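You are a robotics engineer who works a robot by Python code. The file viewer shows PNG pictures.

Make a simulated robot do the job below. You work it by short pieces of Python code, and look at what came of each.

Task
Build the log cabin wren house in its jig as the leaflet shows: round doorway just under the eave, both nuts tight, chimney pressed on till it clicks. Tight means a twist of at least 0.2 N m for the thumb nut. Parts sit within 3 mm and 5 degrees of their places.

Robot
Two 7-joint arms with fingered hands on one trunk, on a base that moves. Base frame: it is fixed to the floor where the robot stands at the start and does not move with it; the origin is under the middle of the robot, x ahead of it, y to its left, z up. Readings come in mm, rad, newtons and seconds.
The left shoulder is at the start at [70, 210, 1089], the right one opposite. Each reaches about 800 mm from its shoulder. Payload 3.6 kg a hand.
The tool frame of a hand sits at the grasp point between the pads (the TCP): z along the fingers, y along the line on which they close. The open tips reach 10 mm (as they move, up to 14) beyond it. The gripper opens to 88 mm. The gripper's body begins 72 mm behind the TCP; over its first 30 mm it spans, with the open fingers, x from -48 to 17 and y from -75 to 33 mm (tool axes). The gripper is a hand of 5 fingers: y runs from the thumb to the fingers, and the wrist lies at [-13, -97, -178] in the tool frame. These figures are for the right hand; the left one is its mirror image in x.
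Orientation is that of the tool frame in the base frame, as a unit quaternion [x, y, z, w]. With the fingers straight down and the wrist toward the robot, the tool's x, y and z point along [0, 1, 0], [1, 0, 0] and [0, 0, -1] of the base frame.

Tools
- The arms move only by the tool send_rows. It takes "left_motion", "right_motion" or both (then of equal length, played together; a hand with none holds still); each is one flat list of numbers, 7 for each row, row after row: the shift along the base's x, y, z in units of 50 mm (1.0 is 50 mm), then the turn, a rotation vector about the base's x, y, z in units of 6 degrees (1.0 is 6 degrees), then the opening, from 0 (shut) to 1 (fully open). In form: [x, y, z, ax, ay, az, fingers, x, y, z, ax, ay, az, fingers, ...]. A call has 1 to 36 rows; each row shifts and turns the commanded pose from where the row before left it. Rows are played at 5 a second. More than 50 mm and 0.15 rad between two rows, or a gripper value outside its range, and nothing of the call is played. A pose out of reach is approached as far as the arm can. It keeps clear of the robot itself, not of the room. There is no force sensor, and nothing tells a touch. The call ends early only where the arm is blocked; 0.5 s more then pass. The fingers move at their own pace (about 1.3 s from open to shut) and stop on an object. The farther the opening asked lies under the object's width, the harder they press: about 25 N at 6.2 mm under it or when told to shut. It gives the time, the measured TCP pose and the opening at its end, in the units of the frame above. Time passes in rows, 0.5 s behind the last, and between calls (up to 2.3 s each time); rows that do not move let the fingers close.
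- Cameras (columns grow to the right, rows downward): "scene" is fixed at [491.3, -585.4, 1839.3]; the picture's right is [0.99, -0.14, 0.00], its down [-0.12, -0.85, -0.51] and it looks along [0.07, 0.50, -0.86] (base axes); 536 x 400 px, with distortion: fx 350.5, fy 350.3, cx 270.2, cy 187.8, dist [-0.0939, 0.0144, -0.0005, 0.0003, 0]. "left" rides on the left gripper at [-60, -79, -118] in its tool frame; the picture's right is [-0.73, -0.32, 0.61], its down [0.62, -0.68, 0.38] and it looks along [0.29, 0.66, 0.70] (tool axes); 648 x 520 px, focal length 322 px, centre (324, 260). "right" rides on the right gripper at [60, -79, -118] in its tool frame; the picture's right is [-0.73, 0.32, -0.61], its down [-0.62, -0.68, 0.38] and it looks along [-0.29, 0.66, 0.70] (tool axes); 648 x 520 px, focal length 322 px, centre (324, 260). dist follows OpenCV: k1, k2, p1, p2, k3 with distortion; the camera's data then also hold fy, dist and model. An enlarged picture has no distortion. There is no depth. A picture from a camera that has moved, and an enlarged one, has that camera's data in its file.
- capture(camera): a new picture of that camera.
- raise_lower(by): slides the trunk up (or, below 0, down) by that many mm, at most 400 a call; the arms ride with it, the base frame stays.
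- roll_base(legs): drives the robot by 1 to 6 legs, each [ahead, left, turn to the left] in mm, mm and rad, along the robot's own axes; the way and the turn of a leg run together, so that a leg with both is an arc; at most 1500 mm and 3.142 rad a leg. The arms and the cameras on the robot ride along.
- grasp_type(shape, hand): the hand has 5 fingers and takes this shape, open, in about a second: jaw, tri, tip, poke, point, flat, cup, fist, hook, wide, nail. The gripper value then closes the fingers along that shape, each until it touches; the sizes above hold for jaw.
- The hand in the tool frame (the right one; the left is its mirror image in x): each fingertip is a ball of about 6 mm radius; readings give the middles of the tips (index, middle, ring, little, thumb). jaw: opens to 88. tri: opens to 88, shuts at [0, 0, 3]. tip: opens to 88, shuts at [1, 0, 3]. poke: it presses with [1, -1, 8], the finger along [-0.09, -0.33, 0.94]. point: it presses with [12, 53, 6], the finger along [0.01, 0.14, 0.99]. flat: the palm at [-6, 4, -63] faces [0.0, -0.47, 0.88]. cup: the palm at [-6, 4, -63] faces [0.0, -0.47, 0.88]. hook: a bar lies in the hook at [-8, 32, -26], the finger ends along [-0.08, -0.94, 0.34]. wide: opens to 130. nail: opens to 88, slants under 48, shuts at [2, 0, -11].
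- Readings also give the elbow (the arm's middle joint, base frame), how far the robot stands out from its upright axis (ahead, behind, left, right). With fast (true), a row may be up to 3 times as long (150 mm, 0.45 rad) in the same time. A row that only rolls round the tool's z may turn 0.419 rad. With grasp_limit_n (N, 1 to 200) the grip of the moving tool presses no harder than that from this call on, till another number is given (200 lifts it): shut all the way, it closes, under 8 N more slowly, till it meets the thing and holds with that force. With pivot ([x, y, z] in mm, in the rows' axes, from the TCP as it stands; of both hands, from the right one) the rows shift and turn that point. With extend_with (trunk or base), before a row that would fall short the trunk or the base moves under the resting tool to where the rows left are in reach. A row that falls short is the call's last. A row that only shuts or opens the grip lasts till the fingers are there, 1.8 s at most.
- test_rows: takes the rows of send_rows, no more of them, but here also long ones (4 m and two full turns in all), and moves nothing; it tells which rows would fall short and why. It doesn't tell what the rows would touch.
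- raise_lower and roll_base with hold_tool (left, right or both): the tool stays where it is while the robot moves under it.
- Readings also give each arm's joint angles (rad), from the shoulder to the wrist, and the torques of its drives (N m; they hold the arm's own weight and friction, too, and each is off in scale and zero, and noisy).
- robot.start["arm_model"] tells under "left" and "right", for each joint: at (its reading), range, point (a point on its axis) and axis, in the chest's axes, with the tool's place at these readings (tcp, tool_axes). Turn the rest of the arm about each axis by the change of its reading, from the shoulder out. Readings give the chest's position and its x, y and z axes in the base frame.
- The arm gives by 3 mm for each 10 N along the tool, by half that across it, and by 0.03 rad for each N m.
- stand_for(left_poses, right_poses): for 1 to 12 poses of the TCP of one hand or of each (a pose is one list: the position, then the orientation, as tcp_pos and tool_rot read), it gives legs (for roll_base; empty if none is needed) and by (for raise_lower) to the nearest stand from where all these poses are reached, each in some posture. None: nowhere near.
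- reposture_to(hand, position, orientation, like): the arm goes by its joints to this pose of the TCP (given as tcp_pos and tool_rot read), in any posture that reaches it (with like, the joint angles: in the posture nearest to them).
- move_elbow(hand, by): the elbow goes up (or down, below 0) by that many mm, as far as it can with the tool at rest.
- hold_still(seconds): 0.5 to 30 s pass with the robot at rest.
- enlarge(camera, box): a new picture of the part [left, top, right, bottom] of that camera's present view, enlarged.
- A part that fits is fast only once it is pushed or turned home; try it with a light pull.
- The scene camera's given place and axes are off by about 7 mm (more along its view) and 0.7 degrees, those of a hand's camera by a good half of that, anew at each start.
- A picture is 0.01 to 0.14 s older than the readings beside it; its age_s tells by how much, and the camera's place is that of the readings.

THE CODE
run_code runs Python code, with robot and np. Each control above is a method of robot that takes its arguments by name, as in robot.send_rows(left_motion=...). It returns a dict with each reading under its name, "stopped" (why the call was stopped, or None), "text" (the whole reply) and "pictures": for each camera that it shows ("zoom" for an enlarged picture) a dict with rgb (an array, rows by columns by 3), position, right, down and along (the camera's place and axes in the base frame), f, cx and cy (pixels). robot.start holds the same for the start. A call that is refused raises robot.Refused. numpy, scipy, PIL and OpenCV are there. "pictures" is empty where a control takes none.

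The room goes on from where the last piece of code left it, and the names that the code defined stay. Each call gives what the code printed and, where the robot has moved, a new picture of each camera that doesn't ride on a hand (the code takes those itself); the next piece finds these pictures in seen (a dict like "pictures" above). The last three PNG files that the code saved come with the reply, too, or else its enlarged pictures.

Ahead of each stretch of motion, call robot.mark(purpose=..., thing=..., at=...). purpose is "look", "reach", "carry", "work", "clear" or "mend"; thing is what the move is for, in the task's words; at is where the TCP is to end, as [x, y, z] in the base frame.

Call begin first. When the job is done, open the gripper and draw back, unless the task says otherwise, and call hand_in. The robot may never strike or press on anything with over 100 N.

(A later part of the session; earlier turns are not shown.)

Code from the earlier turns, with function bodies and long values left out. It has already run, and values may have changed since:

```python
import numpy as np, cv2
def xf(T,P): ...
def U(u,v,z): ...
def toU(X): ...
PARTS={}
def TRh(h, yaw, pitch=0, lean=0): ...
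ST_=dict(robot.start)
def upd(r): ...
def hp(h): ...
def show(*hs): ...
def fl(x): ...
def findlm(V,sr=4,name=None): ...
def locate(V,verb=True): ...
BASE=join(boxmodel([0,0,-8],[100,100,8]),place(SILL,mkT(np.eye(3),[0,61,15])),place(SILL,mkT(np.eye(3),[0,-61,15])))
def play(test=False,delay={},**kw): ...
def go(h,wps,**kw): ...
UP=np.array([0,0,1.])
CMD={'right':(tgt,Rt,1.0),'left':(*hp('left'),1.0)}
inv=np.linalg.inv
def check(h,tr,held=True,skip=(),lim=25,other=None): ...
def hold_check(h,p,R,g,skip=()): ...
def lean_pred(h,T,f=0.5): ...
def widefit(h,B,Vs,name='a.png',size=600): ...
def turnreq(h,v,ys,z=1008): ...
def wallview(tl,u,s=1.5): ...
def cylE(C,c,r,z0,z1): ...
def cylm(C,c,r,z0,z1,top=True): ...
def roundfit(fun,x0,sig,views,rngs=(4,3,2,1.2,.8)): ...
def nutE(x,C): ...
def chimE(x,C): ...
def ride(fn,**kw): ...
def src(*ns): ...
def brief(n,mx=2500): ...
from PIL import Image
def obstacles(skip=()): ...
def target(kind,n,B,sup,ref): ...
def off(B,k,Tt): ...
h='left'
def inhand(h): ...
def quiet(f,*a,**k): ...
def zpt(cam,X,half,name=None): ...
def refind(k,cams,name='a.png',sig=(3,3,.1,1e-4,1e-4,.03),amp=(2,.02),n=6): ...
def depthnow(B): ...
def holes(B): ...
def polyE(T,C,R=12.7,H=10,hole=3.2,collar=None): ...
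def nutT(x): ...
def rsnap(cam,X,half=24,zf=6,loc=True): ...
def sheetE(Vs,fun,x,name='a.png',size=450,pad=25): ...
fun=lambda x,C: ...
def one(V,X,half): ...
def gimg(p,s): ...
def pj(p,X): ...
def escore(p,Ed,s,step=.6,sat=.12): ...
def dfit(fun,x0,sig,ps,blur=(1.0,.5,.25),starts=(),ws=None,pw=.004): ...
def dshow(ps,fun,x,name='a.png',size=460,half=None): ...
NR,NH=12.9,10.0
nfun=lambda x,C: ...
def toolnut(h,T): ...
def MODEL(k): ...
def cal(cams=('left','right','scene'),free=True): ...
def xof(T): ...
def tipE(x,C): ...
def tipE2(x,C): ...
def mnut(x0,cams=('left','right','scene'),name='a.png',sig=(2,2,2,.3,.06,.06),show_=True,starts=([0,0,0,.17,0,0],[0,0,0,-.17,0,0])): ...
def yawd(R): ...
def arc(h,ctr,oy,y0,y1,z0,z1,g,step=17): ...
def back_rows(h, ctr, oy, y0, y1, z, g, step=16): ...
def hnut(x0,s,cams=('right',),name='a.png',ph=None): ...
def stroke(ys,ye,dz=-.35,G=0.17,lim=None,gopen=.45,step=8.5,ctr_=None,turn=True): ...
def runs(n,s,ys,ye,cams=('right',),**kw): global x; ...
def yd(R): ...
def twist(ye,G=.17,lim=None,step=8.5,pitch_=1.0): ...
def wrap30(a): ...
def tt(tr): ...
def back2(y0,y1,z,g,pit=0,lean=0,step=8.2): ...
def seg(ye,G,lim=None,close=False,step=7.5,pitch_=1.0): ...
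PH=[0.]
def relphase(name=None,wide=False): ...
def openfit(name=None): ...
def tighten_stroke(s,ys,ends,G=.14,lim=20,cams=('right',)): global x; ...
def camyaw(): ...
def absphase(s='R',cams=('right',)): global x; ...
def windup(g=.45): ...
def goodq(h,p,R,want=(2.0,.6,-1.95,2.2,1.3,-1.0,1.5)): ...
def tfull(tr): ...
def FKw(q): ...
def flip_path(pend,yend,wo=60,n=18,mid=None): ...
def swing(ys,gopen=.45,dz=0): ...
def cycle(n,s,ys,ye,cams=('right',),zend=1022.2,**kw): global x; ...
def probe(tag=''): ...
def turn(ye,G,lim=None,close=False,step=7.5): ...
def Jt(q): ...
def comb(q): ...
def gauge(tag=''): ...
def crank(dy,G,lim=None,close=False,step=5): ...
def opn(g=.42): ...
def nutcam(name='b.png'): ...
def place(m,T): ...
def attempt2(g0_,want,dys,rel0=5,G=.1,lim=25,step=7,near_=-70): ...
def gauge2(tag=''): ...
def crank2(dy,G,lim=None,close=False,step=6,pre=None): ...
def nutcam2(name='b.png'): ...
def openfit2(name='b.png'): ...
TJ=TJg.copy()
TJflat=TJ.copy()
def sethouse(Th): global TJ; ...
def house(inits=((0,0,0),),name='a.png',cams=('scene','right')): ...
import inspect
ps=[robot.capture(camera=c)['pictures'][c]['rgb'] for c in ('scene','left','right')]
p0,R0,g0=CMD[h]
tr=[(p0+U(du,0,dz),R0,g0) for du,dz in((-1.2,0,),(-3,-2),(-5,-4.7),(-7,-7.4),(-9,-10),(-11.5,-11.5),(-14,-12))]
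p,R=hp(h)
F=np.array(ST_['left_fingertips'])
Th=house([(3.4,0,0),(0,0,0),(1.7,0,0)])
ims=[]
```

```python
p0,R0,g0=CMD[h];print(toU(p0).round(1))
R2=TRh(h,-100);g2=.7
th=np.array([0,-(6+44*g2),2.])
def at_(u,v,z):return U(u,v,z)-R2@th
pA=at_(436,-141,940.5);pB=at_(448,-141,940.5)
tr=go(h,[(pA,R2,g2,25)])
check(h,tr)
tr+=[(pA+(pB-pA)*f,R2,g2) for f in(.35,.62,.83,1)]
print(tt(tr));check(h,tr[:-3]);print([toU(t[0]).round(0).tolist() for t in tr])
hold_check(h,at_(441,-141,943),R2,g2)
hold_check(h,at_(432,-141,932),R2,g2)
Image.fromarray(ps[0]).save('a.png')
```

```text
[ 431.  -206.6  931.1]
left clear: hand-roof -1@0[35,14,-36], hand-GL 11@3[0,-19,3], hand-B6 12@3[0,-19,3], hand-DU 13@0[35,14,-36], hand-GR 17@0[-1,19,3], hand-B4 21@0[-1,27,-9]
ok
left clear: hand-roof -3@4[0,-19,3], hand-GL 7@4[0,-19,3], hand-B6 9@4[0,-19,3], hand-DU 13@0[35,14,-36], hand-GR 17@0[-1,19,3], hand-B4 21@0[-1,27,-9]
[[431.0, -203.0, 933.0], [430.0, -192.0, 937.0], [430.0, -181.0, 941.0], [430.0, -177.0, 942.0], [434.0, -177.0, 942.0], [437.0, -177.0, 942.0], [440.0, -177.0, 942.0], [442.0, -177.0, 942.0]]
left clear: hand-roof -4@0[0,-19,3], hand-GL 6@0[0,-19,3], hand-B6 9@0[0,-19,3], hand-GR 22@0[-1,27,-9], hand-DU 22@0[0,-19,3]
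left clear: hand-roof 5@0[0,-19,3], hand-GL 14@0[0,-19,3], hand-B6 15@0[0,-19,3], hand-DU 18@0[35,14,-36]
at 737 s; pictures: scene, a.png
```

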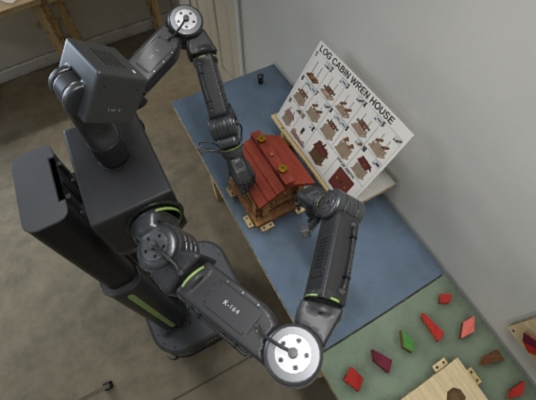

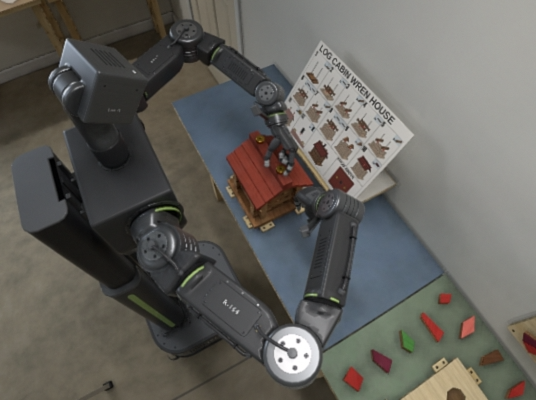

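```python
tr=go(h,[(p0+U(-2,6,9),TRh(h,-92),.45,25),(pA,R2,g2,25)],rnd=6)
tr+=[(pA+(pB-pA)*f,R2,g2) for f in(.35,.62,.83,1)]
print(tt(tr))
robot.mark(purpose='mend',thing='cabin',at=fl(tr[-1][0]));r=play(left=tr);show(h)
p,R=hp(h);F=np.array(ST_['left_fingertips']);print(F[4],[toU(p+R@f).round(1).tolist() for f in F])
Th=house([(3.4,0,0),(2.5,0,0),(4.5,0,0)])
Image.fromarray(np.hstack([np.array(zpt('left',U(440,-120,812),80).resize((648,520))),robot.capture(camera='left')['pictures']['left']['rgb']])).save('b.png')
```

```text
ok
left 8 rows; err [-3.1  1.4  2.7] [ 0.14  0.08 -0.22] gap 61.0
{"left joints allow a turn about the tool's z of": [3.142, 0.0]}
left [ 438.5 -175.8  945.2] [-1.0022e+02  1.2000e-01 -1.0000e-01] gap 61.0 q [ 1.96  0.6  -2.24  2.29  1.77 -0.41 -0.35]
t 738.7 base [ 119.1 -198.9] 0.37 chest z 1190.9
[ -4.5 -35.8   3. ] [[432.7, -210.7, 941.5], [447.2, -173.6, 985.3], [460.9, -172.9, 991.0], [470.7, -174.4, 996.4], [440.4, -139.8, 942.3]]
[602, 601, 369] house [ 0.29 -0.03  5.41] yaw,tilt,roll [0.17 3.32 0.22]
  corners FR FL BR BL [[-0.2, -0.3, 10.9], [-0.7, -0.3, 11.6], [-0.5, 0.3, -0.7], [-1.1, 0.3, 0.0]]
at 739 s; pictures: scene, a.png, b.png
```

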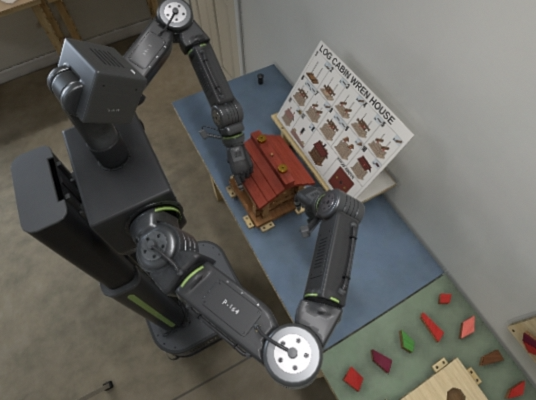

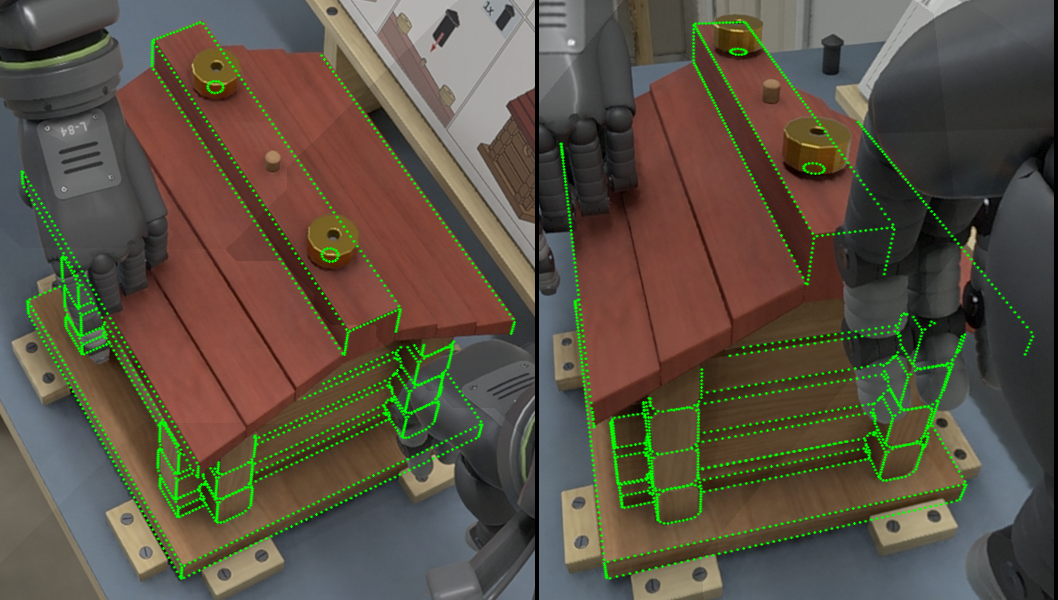

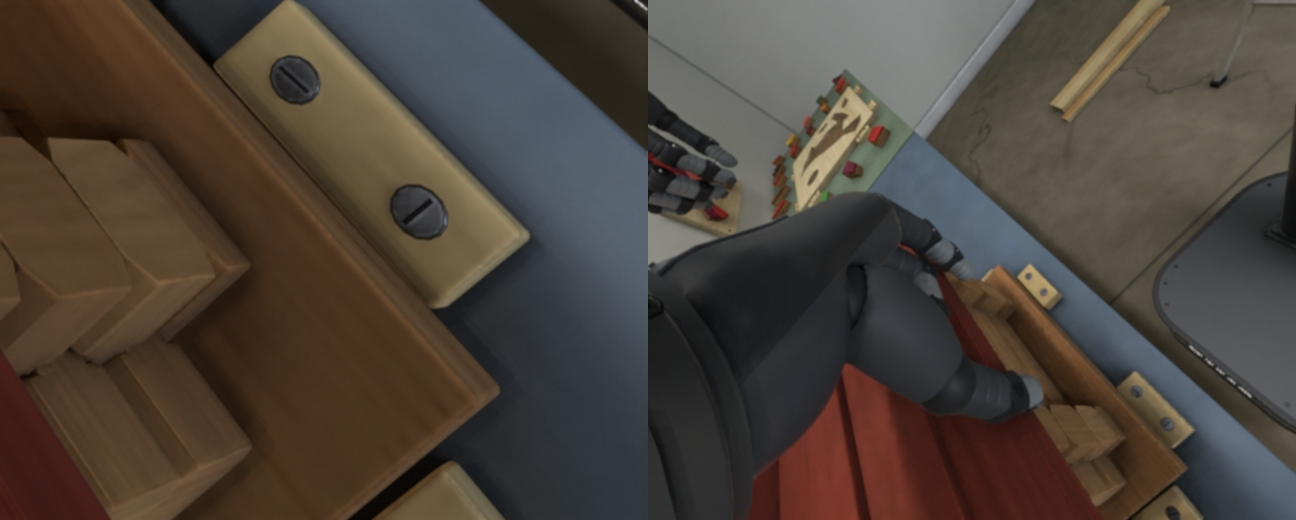

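```python
p0,R0,g0=CMD[h]
tr=[(p0+U(du,0,0),R0,g0) for du in(2,4)]
robot.mark(purpose='mend',thing='cabin',at=fl(tr[-1][0]));r=play(left=tr);show(h)
p,R=hp(h);F=np.array(ST_['left_fingertips']);print(F[4],[toU(p+R@f).round(1).tolist() for f in F])
Th=house([(3.4,0,0),(2.5,0,0),(4.5,0,0)])
Image.fromarray(np.hstack([np.array(zpt('left',U(440,-120,812),80).resize((648,520))),robot.capture(camera='left')['pictures']['left']['rgb']])).save('b.png')
```

```text
left 2 rows; err [-3.6  1.5  3.5] [0.17 0.19 0.25] gap 62.0
{"left joints allow a turn about the tool's z of": [2.967, 0.0]}
left [ 442.  -175.8  946. ] [-99.75   0.14  -0.22] gap 62.0 q [ 1.95  0.61 -2.23  2.28  1.79 -0.42 -0.37]
t 739.7 base [ 119.1 -198.9] 0.37 chest z 1189.5
[ -9.9 -35.6   2.8] [[436.2, -211.0, 942.2], [450.7, -173.5, 986.1], [464.4, -172.7, 991.7], [474.2, -174.1, 997.1], [438.2, -139.0, 943.3]]
[330, 324, 253] house [ 1.34 -2.01  5.91] yaw,tilt,roll [-1.11  2.15 -0.82]
  corners FR FL BR BL [[-1.1, -0.3, 11.1], [2.7, -0.3, 8.2], [-1.2, -4.1, 3.6], [2.6, -4.2, 0.7]]
at 746 s; pictures: scene, a.png, b.png
```

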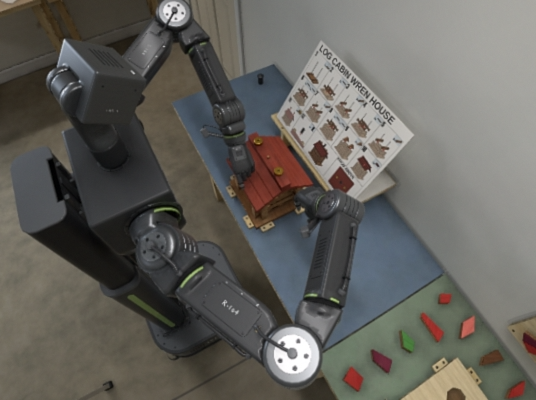

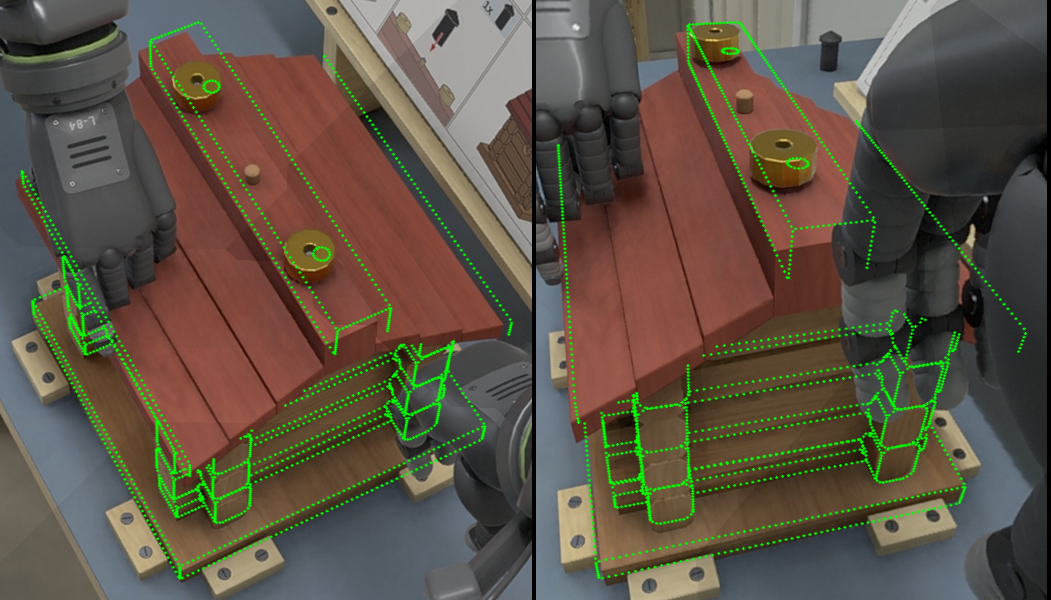

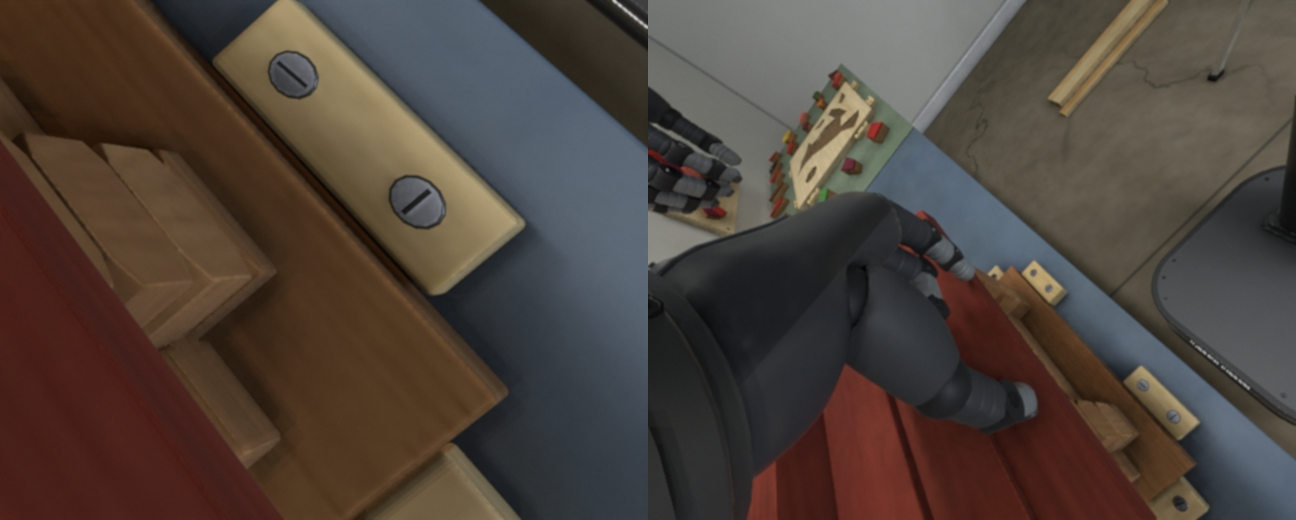

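```python
Th=house([(0,0,0),(.8,0,0)])
print(np.array(ST_['left_fingertips']))
```

```text
[553, 552] house [ 2.03 -0.76 -0.12] yaw,tilt,roll [-1.05 -0.25 -0.09]
  corners FR FL BR BL [[0.3, 1.1, -0.4], [3.9, 1.1, -0.7], [0.3, -2.6, 0.5], [3.9, -2.6, 0.2]]
[[  0.3  35.7   3.7]
 [  8.1  -3.8 -40.1]
 [ 21.4  -6.9 -45.8]
 [ 31.3  -7.2 -51.2]
 [ -9.9 -35.6   2.8]]
at 751 s; pictures: a.png
```

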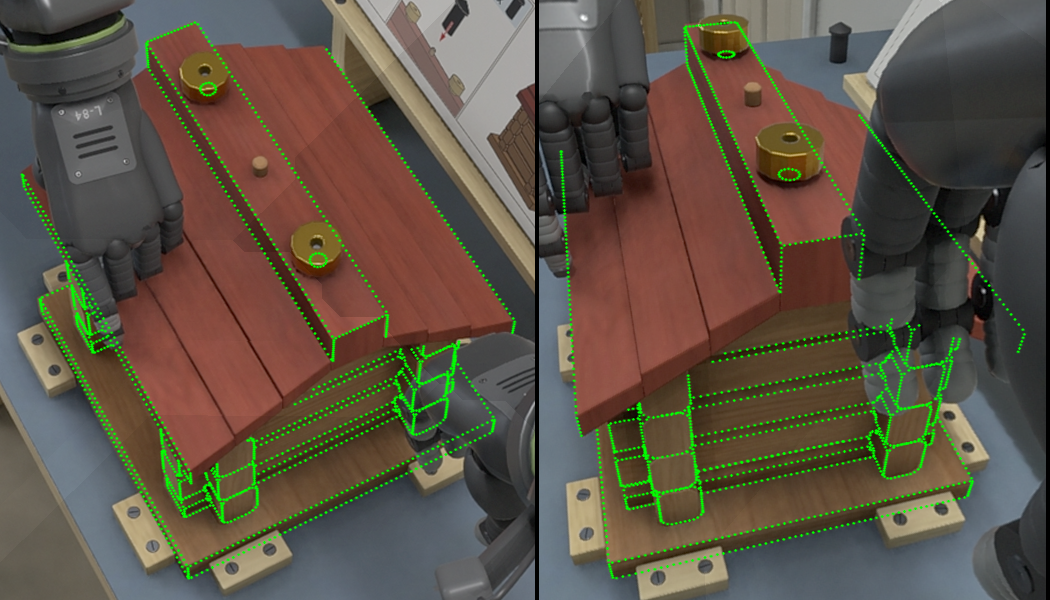

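```python
sethouse(Th)
print(NR,NH,PH,'want' in globals() and want)
c2=toU(PARTS['n2'][:3,3]);print(c2)
x2,ps_=mnut(np.r_[c2,np.radians(15.3),0,0],cams=('right','scene'),name='a.png',sig=(2,2,1.5,.3,.01,.01))
print(toU(TJ[:3,3]),toU(TJflat[:3,3]))
```

```text
12.9 10.0 [np.float64(-0.024593144614270868)] False
[ 533.86137378 -256.2858434  1021.43002466]
  roof [ -0.29  -0.24 189.28] yaw 89.74 tilt 0.02 roll -0.34 [175, 222] [[-0.7, -0.5, 0.9]]
  nut top [ 533.12 -256.46 1021.72] phase 11.1 tilt [ 0.1 -0.1] bottom-tip [  0.1    0.12 -11.08] gap to roof -0.40 sc [1.01, 1.01, 1.0] in tool [103.21  63.92 -76.26]
[ 535.36324784 -195.62508996  816.83464992] [ 533.32431145 -194.87728015  816.95492222]
at 756 s; pictures: a.png
```

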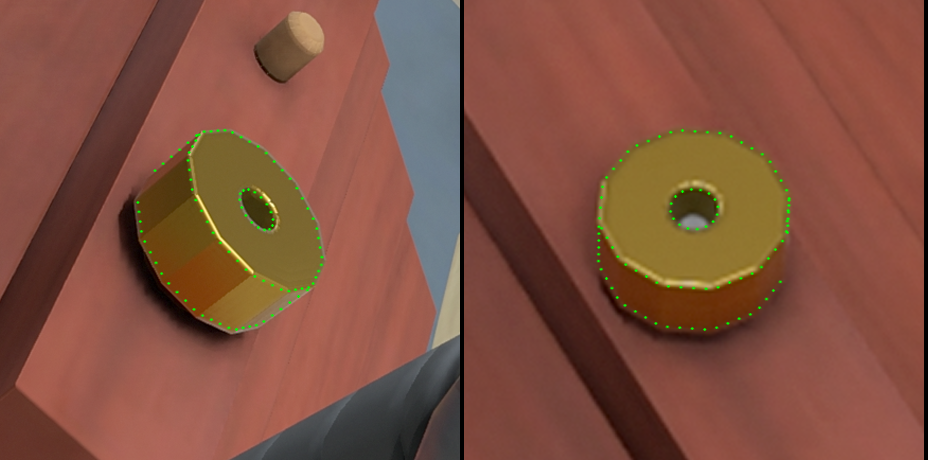

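```python
p0,R0,g0=CMD[h]
nc=U(*x2[:3]);y1=-54;R1=TRh(h,y1);want=np.array([-1.2,.5,-2.6])
pg=nc-R1@want+U(1.2,0,-1.2)
tr=go(h,[(p0+U(-9,0,14),R0,g0,20),(U(450,-190,1020),TRh(h,-90),g0,42),(U(490,-225,1052),TRh(h,-72),g0,42),(pg+UP*32,R1,g0,42)],rnd=15)
print(tt(tr));check(h,tr[2:])
robot.mark(purpose='reach',thing='thumb nut',at=fl(pg));r=play(left=tr);show(h)
r=upd(robot.grasp_type(shape='tri',hand='left'));print(np.array(ST_['left_fingertips']),ST_['left_finger_gap']);show(h)
Th=house([(0,0,0)])
```

```text
ok
left clear: hand-roof 4@0[0,-19,3], hand-GL 15@0[0,-19,3], hand-DU 17@0[0,-19,3], hand-n2 21@4[-1,19,3], hand-GR 22@0[-1,19,3]
left 10 rows; err [-1.8 -0.4  1.6] [-0.14  0.21 -0.18] gap 61.6
{"left joints allow a turn about the tool's z of": [0.0, -1.92]}
left [ 533.2 -255.8 1051.5] [-5.418e+01  1.000e-02 -2.600e-01] gap 61.6 q [ 2.35  0.26 -2.22  2.1   1.48 -0.43  0.99]
t 761.3 base [ 119.2 -198.9] 0.37 chest z 1188.4
[[ -6.7  47.6   2.9]
 [  7.2  43.6   3.4]
 [ 20.9  -6.  -46.8]
 [ 31.3  -7.2 -51.2]
 [ -0.5 -50.6   1.4]] 84.2
left [ 533.4 -255.7 1051.5] [-5.418e+01  1.000e-02 -2.600e-01] gap 84.2 q [ 2.35  0.26 -2.22  2.1   1.48 -0.43  0.99]
t 762.2 base [ 119.2 -198.9] 0.37 chest z 1188.4
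[657] house [ 1.13 -0.64  0.19] yaw,tilt,roll [-1.1  -0.08  0.21]
  corners FR FL BR BL [[-0.8, 1.3, -0.3], [3.1, 1.3, 0.4], [-0.8, -2.5, -0.0], [3.1, -2.5, 0.7]]
at 762 s; pictures: scene, a.png
```

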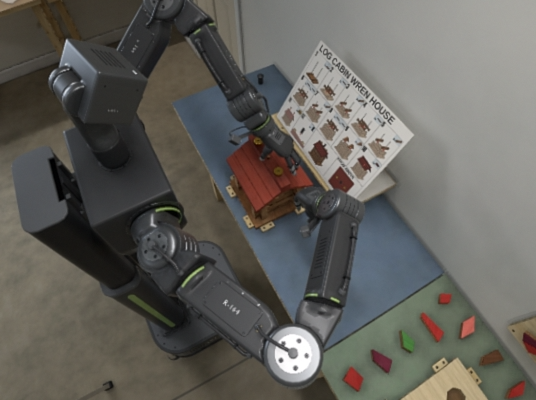

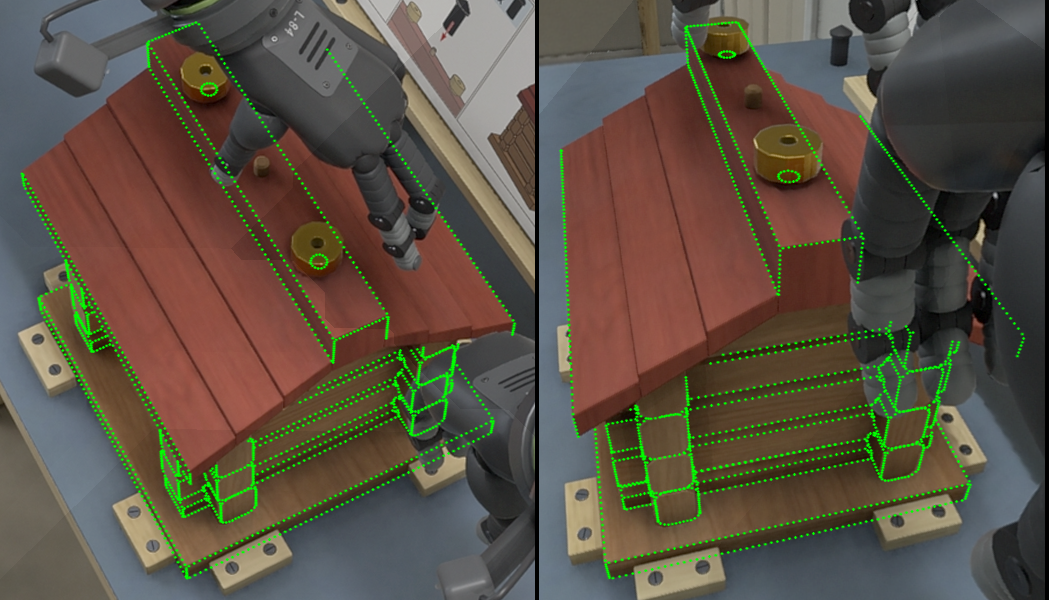

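```python
CMD[h]=(CMD[h][0],CMD[h][1],1.0)
pg=pg+U(.5,.3,-.3)
tr=go(h,[(pg+UP*14,R1,.55,14),(pg,R1,.42,10)],rnd=3)
print(len(tr),tt(tr));robot.mark(purpose='reach',thing='thumb nut',at=fl(pg));r=play(left=tr);show(h)
PH[0]=np.radians(5);g0_=gauge('open')
```

```text
4 ok
left 4 rows; err [-1.3 -0.5  1. ] [-0.03  0.23 -0.18] gap 34.8
{"left joints allow a turn about the tool's z of": [0.0, -1.92]}
left [ 534.2 -255.5 1018.6] [-54.18   0.11  -0.2 ] gap 34.8 q [ 2.26  0.25 -2.23  2.11  1.25 -0.44  1.15]
t 763.7 base [ 119.2 -198.9] 0.37 chest z 1188.4
open y -54 M -0.080 rel 5.3 abs 11.1 nut [-1.4  0.  -2. ] (0.50) x [-7.2  7.3  0.2] y [ 23.1  22.4 -20.7] z [3.2 3.4 1.6] gap 34.8
at 764 s; pictures: scene, b.png
```

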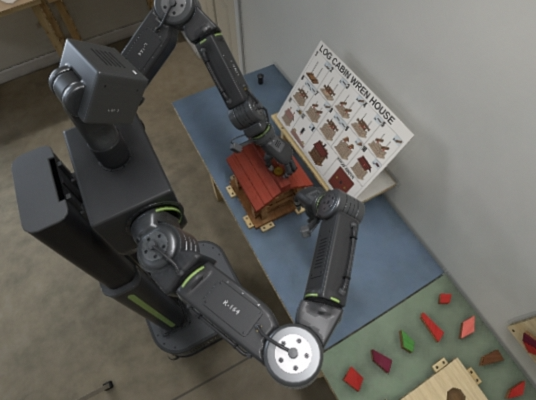

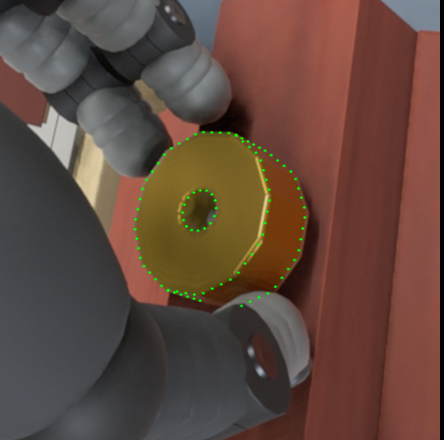

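```python
p0,R0_,_=CMD[h];ctr=p0+R0_@g0_['tn']
def twistrun(g0_,dys,G=.12,lim=24,step=7):
    ph=g0_['ph'];lag=0;tot=0
    for i,dy in enumerate(dys):
        crank(dy,G,lim if i==0 else None,i==0,step);a=gauge();lag+=(a['ph']-ph+6)%30-6;ph=a['ph'];tot-=dy;print('   lag %.1f nut %.1f'%(lag,tot-lag))
        if a['F'][2,0]>1.8 or a['F'][2,0]<-6.5 or a['sc']<.25 or lag>24 or a['F'][0,1]<11.5 or a['tn'][0]<-5:break
    return a
a=twistrun(g0_,[-22])
```

```text
y -76 M 0.215 rel 26.0 abs 9.8 nut [-3.5  1.  -2.2] (0.34) x [-5.6  7.8 -4.8] y [ 16.4  13.4 -13.7] z [2.8 2.6 1.8] gap 18.0
   lag 20.7 nut 1.3
at 766 s; pictures: scene, b.png
```

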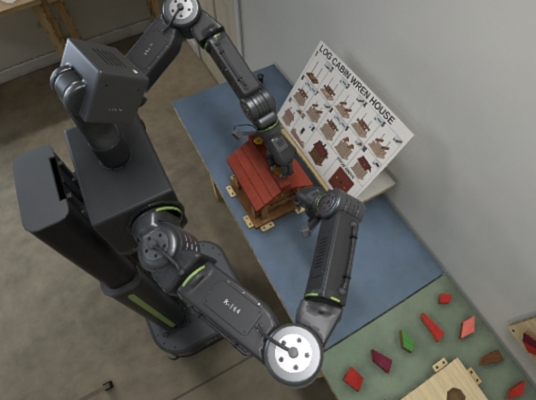

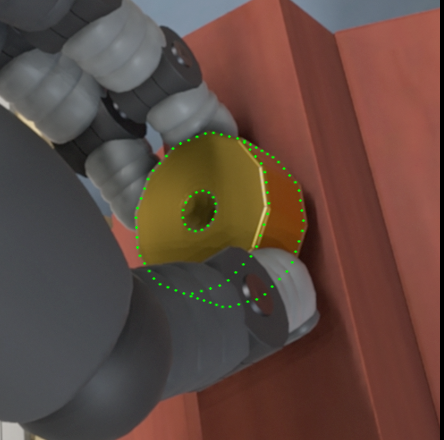

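```python
crank(-5,.12,None,False,7);a=gauge()
```

```text
y -81 M 0.185 rel 29.9 abs 8.7 nut [-2.6  0.7 -3.4] (0.35) x [-7.2  8.4 -3.5] y [ 16.7  14.2 -14.2] z [3.  3.4 1.7] gap 17.3
at 767 s; pictures: scene, b.png
```

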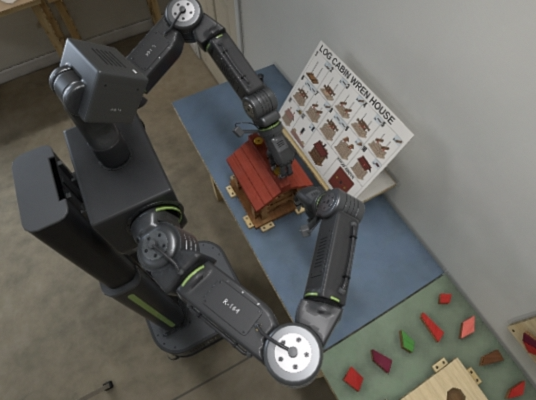

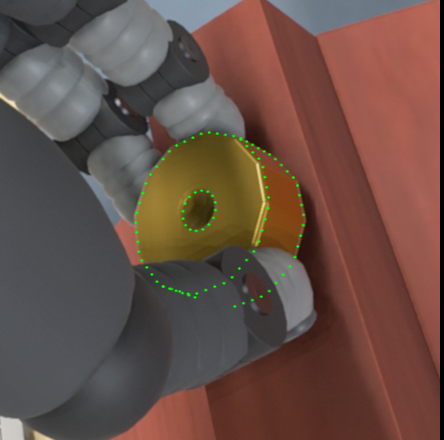

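```python
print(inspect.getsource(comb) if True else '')
crank(-10,.1,25,False,7);a=gauge()
```

```text
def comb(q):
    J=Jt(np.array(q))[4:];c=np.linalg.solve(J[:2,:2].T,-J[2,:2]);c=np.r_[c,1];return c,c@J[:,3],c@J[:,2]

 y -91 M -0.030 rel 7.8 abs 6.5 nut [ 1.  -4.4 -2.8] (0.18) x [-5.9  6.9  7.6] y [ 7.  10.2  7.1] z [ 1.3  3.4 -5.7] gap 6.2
at 768 s; pictures: scene, b.png
```

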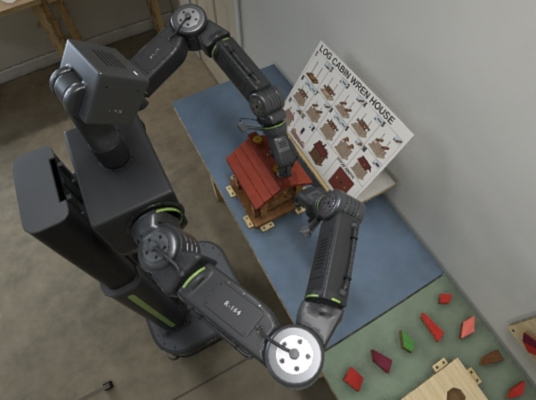

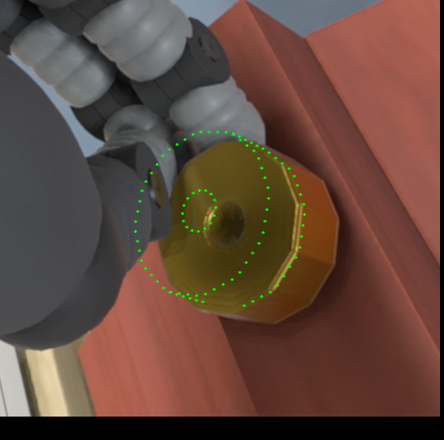

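```python
Th=house([(0,0,0),(1.5,0,0),(-1.5,0,0),(0,1.5,0),(0,-1.5,0)]);show(h);print(toU(CMD[h][0]))
zpt('right',U(533,-256,1018),40,'b.png')
```

```text
[723, 720, 720, 689, 467] house [ 0.78 -0.17  1.64] yaw,tilt,roll [-0.84  0.06 -1.61]
  corners FR FL BR BL [[-0.7, 0.9, 4.6], [2.2, 0.8, -1.0], [-0.7, -2.0, 4.3], [2.2, -2.1, -1.3]]
left [ 534.6 -258.7 1021.6] [-9.13e+01 -4.70e-01  3.00e-02] gap 6.2 q [ 1.9   0.42 -1.91  1.9   2.   -0.65 -0.33]
t 767.8 base [ 119.3 -199.1] 0.37 chest z 1188.4
[ 535.76112809 -255.8984058  1017.61769099]
at 768 s; pictures: a.png, b.png
```

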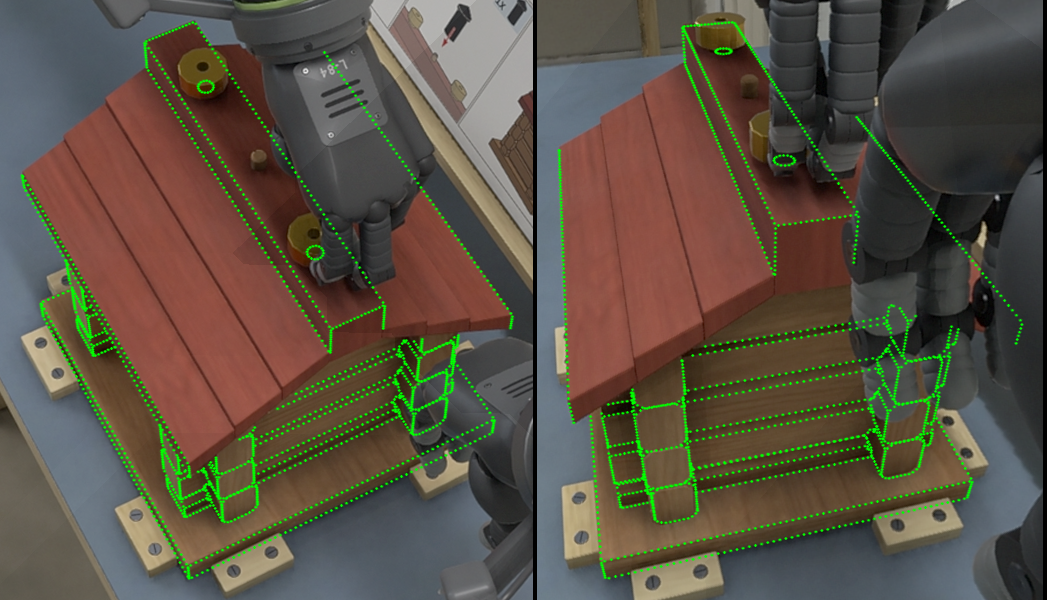

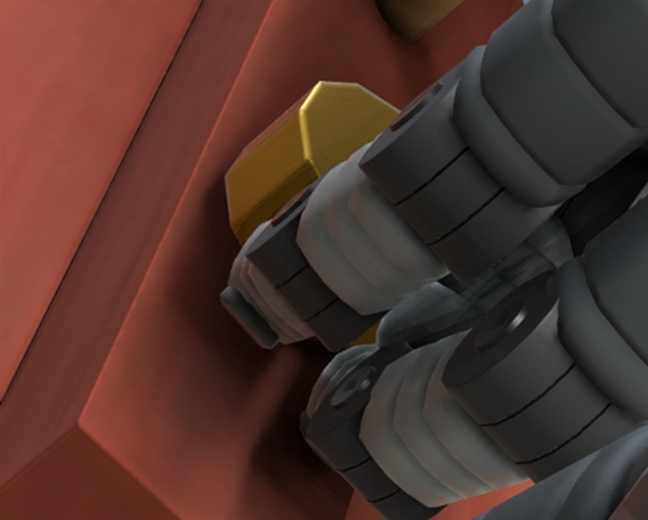

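```python
p0,R0,g0=CMD[h]
tr=[(p0+U(0,dv,dz),R0,g0) for dv,dz in((-3,0),(-6,0),(-9,.5),(-12,3),(-14,8),(-14,18))]
robot.mark(purpose='mend',thing='cabin',at=fl(tr[-1][0]));r=play(left=tr);show(h);print(np.array(ST_['left_fingertips']))
def Mread():
    q=ST_['left_joint angles'];c,sM,_=comb(q);return round(float(c@np.array(ST_['left_joint torques'][4:])/sM+.15),3),np.array(ST_['left_joint torques'][4:]),c.round(2),round(sM,2)
print(Mread())
Th=house([(0,0,0),(0,1.5,0),(0,-1.5,0)]);sethouse(Th)
x2,ps_=mnut(np.r_[x2[:3],np.radians(8),0,0],cams=('right','scene'),name='b.png',sig=(2,2,1.5,.3,.01,.01))
```

```text
left 6 rows; err [ 1.8 -3.4  3.4] [-0.47 -0.03 -0.66] gap 8.7
{"left joints allow a turn about the tool's z of": [1.222, -0.349]}
left [ 537.6 -273.3 1039. ] [-9.166e+01 -4.700e-01  4.000e-02] gap 8.7 q [ 1.93  0.39 -1.89  1.87  2.05 -0.67 -0.33]
t 769.7 base [ 119.2 -198.9] 0.37 chest z 1189.6
[[ -7.9   9.4   3.5]
 [  7.5   9.9   3. ]
 [ 20.9  -5.9 -46.5]
 [ 29.5  -6.9 -52.6]
 [ -1.4 -14.9   2.5]]
(-0.197, array([ 0.96, -1.16,  0.45]), array([-0.21, -0.01,  1.  ]), np.float64(-0.74))
[320, 316, 212] house [-0.57  0.86  3.5 ] yaw,tilt,roll [-1.53 -0.5  -0.14]
  corners FR FL BR BL [[-3.1, 3.5, 2.9], [2.3, 3.5, 2.4], [-3.1, -1.8, 4.6], [2.2, -1.9, 4.1]]
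  roof [ -0.72  -0.22 189.39] yaw 89.70 tilt 0.01 roll -0.08 [29, 55] [[0.1, 0.0, 0.0]]
  nut top [ 535.97 -253.02 1020.4 ] phase 24.7 tilt [ 0. -0.] bottom-tip [  2.93   3.54 -12.39] gap to roof -5.43 sc [0.227, 0.226, 0.225] in tool [ -2.19 -20.38  18.43]
at 770 s; pictures: scene, a.png, b.png
```

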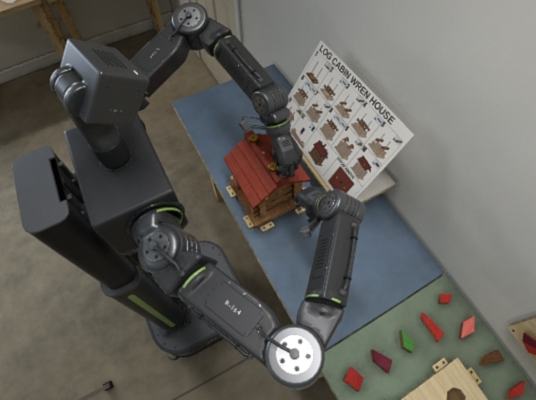

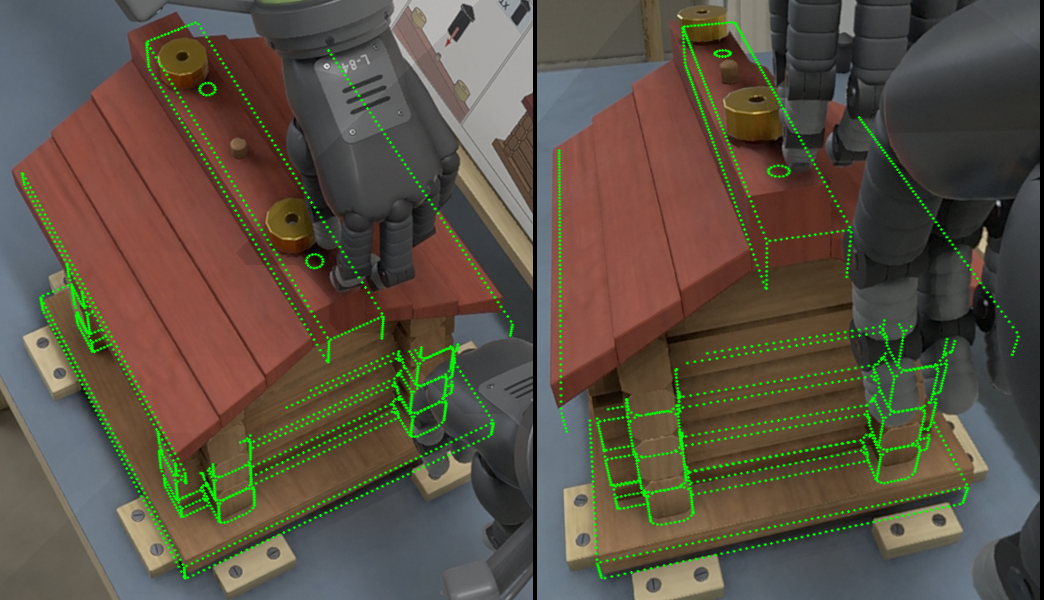

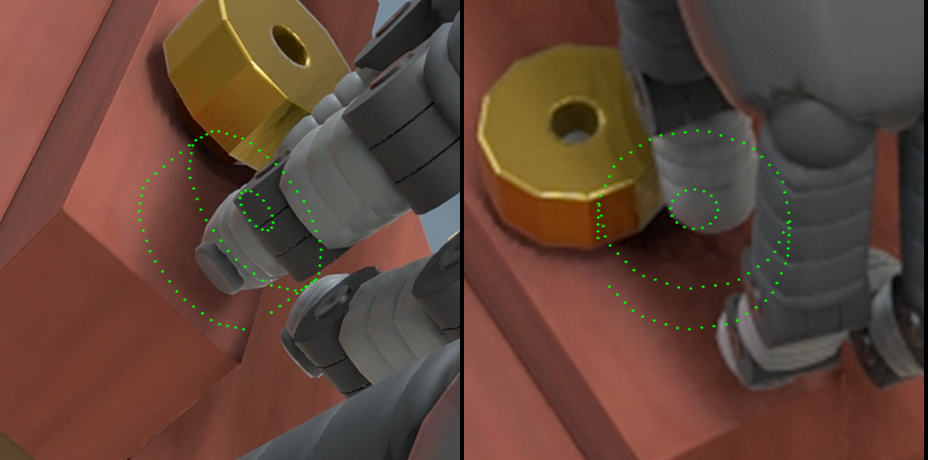

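```python
sethouse(TJflat)
Th=house([(a,b,0) for a in(0,-1.5,-3) for b in(-3,-4.5,-6)])
p,R=hp(h);F=np.array(ST_['left_fingertips']);print([toU(p+R@f).round(1).tolist() for f in F]);print('nut',toU(xf(Th,[0,-61,204.5])).round(1))
ims=[np.array(zpt(cam,X,half).resize((600,480))) for cam,X,half in(('right',U(533,-295,812),90),('scene',U(533,-295,812),40),('left',U(533,-256,1030),120))]
Image.fromarray(np.hstack(ims)).save('b.png')
```

```text
[775, 773, 772, 576, 507, 459, 452, 388, 369] house [ 0.24  0.05 10.25] yaw,tilt,roll [-0.74 -2.46 -3.58]
  corners FR FL BR BL [[-0.5, 0.5, 12.2], [2.6, 0.1, -0.2], [-0.7, -2.0, 20.8], [2.4, -2.4, 8.3]]
[[529.4, -282.5, 1035.6], [544.8, -283.4, 1036.1], [558.6, -267.6, 1085.5], [567.2, -266.8, 1091.6], [536.6, -258.4, 1036.4]]
nut [ 524.4 -242.9 1034.9]
at 770 s; pictures: a.png, b.png
```

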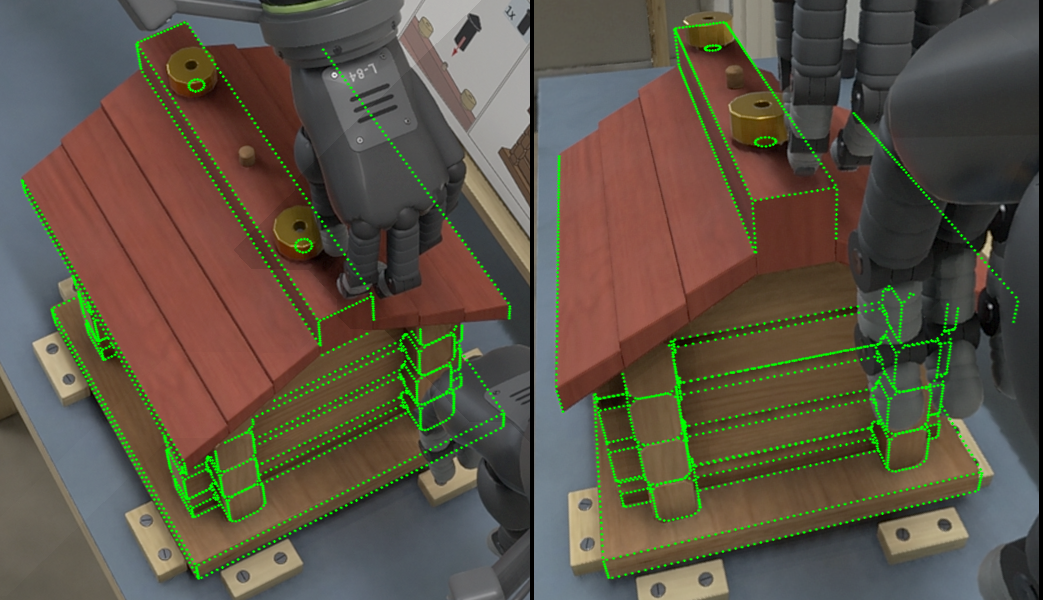

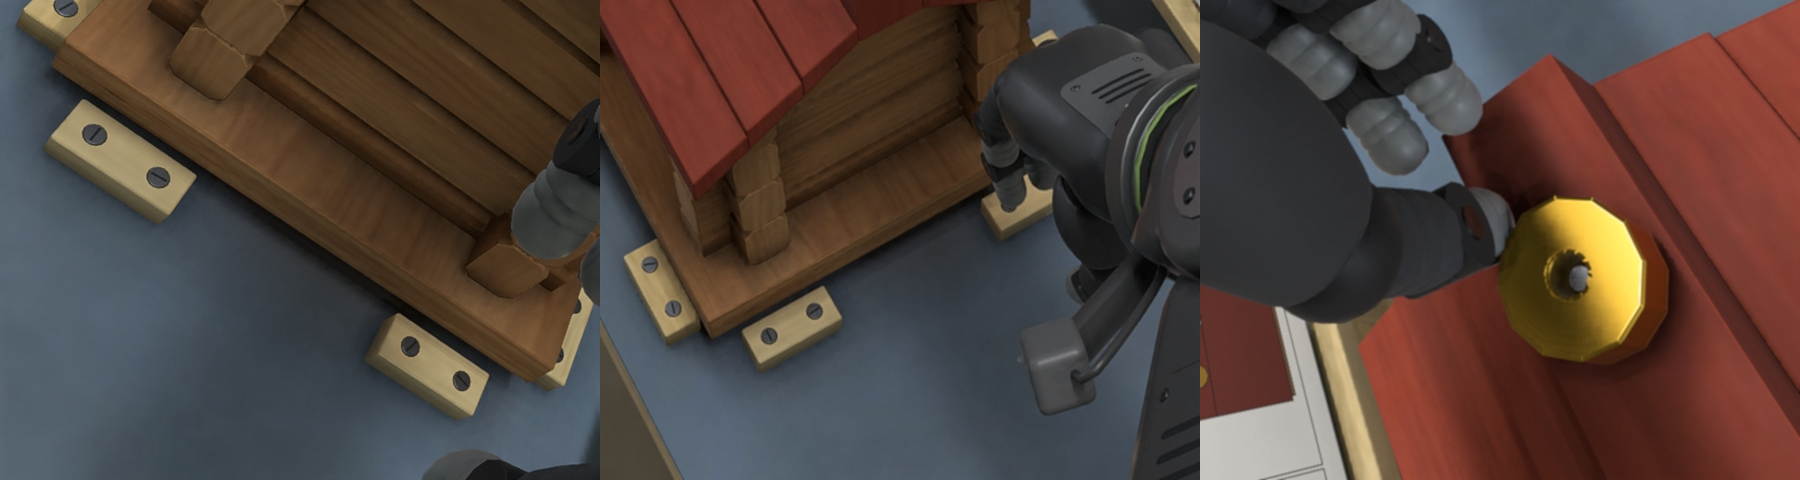

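```python
p0,R0,g0=CMD[h]
D=np.array([13.8,-18.5,-13.])
tr=[(p0+U(*(D*f)),R0,g0) for f in(.08,.2,.33,.46,.58,.7,.8,.9,1.)]
print(tt(tr))
robot.mark(purpose='mend',thing='cabin',at=fl(tr[-1][0]));r=play(left=tr);show(h);print(np.array(ST_['left_fingertips']));print(Mread())
Th=house([(0,0,0),(0,-3.3,0),(-2.5,-3.5,0),(-3,0,0),(-1,-1.5,0)])
p,R=hp(h);F=np.array(ST_['left_fingertips']);print([toU(p+R@f).round(1).tolist() for f in F]);print('nut',toU(xf(Th,[0,-61,204.5])).round(1))
ims=[np.array(zpt(cam,X,half).resize((600,480))) for cam,X,half in(('right',U(533,-295,812),90),('scene',U(533,-295,812),40),('left',U(533,-256,1030),120))]
Image.fromarray(np.hstack(ims)).save('b.png')
```

```text
ok
left 9 rows; err [-1.3 -0.4  2.6] [-0.32  0.18 -0.3 ] gap 6.5
{"left joints allow a turn about the tool's z of": [1.222, -0.349]}
left [ 548.2 -288.7 1025.2] [-91.3   -0.32  -0.17] gap 6.5 q [ 1.88  0.32 -1.89  1.78  2.04 -0.68 -0.34]
t 772.1 base [ 119.2 -198.8] 0.37 chest z 1188.5
[[ -7.9   9.4   3.5]
 [  7.5   9.9   3. ]
 [ 20.9  -5.9 -46.5]
 [ 29.5  -6.9 -52.6]
 [ -1.1 -11.5   3.3]]
(-0.125, array([0.2 , 0.44, 0.25]), array([-0.21, -0.01,  1.  ]), np.float64(-0.74))
[543, 428, 409, 366, 264] house [1.67 1.54 1.22] yaw,tilt,roll [-0.76  0.03  0.15]
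  corners FR FL BR BL [[0.3, 2.9, 1.0], [3.0, 2.9, 1.5], [0.3, 0.3, 0.9], [3.0, 0.3, 1.4]]
[[540.1, -298.0, 1021.8], [555.5, -298.8, 1022.2], [569.4, -283.1, 1071.6], [578.0, -282.2, 1077.7], [547.4, -277.2, 1021.8]]
nut [ 534.8 -254.9 1022.5]
at 772 s; pictures: scene, a.png, b.png
```

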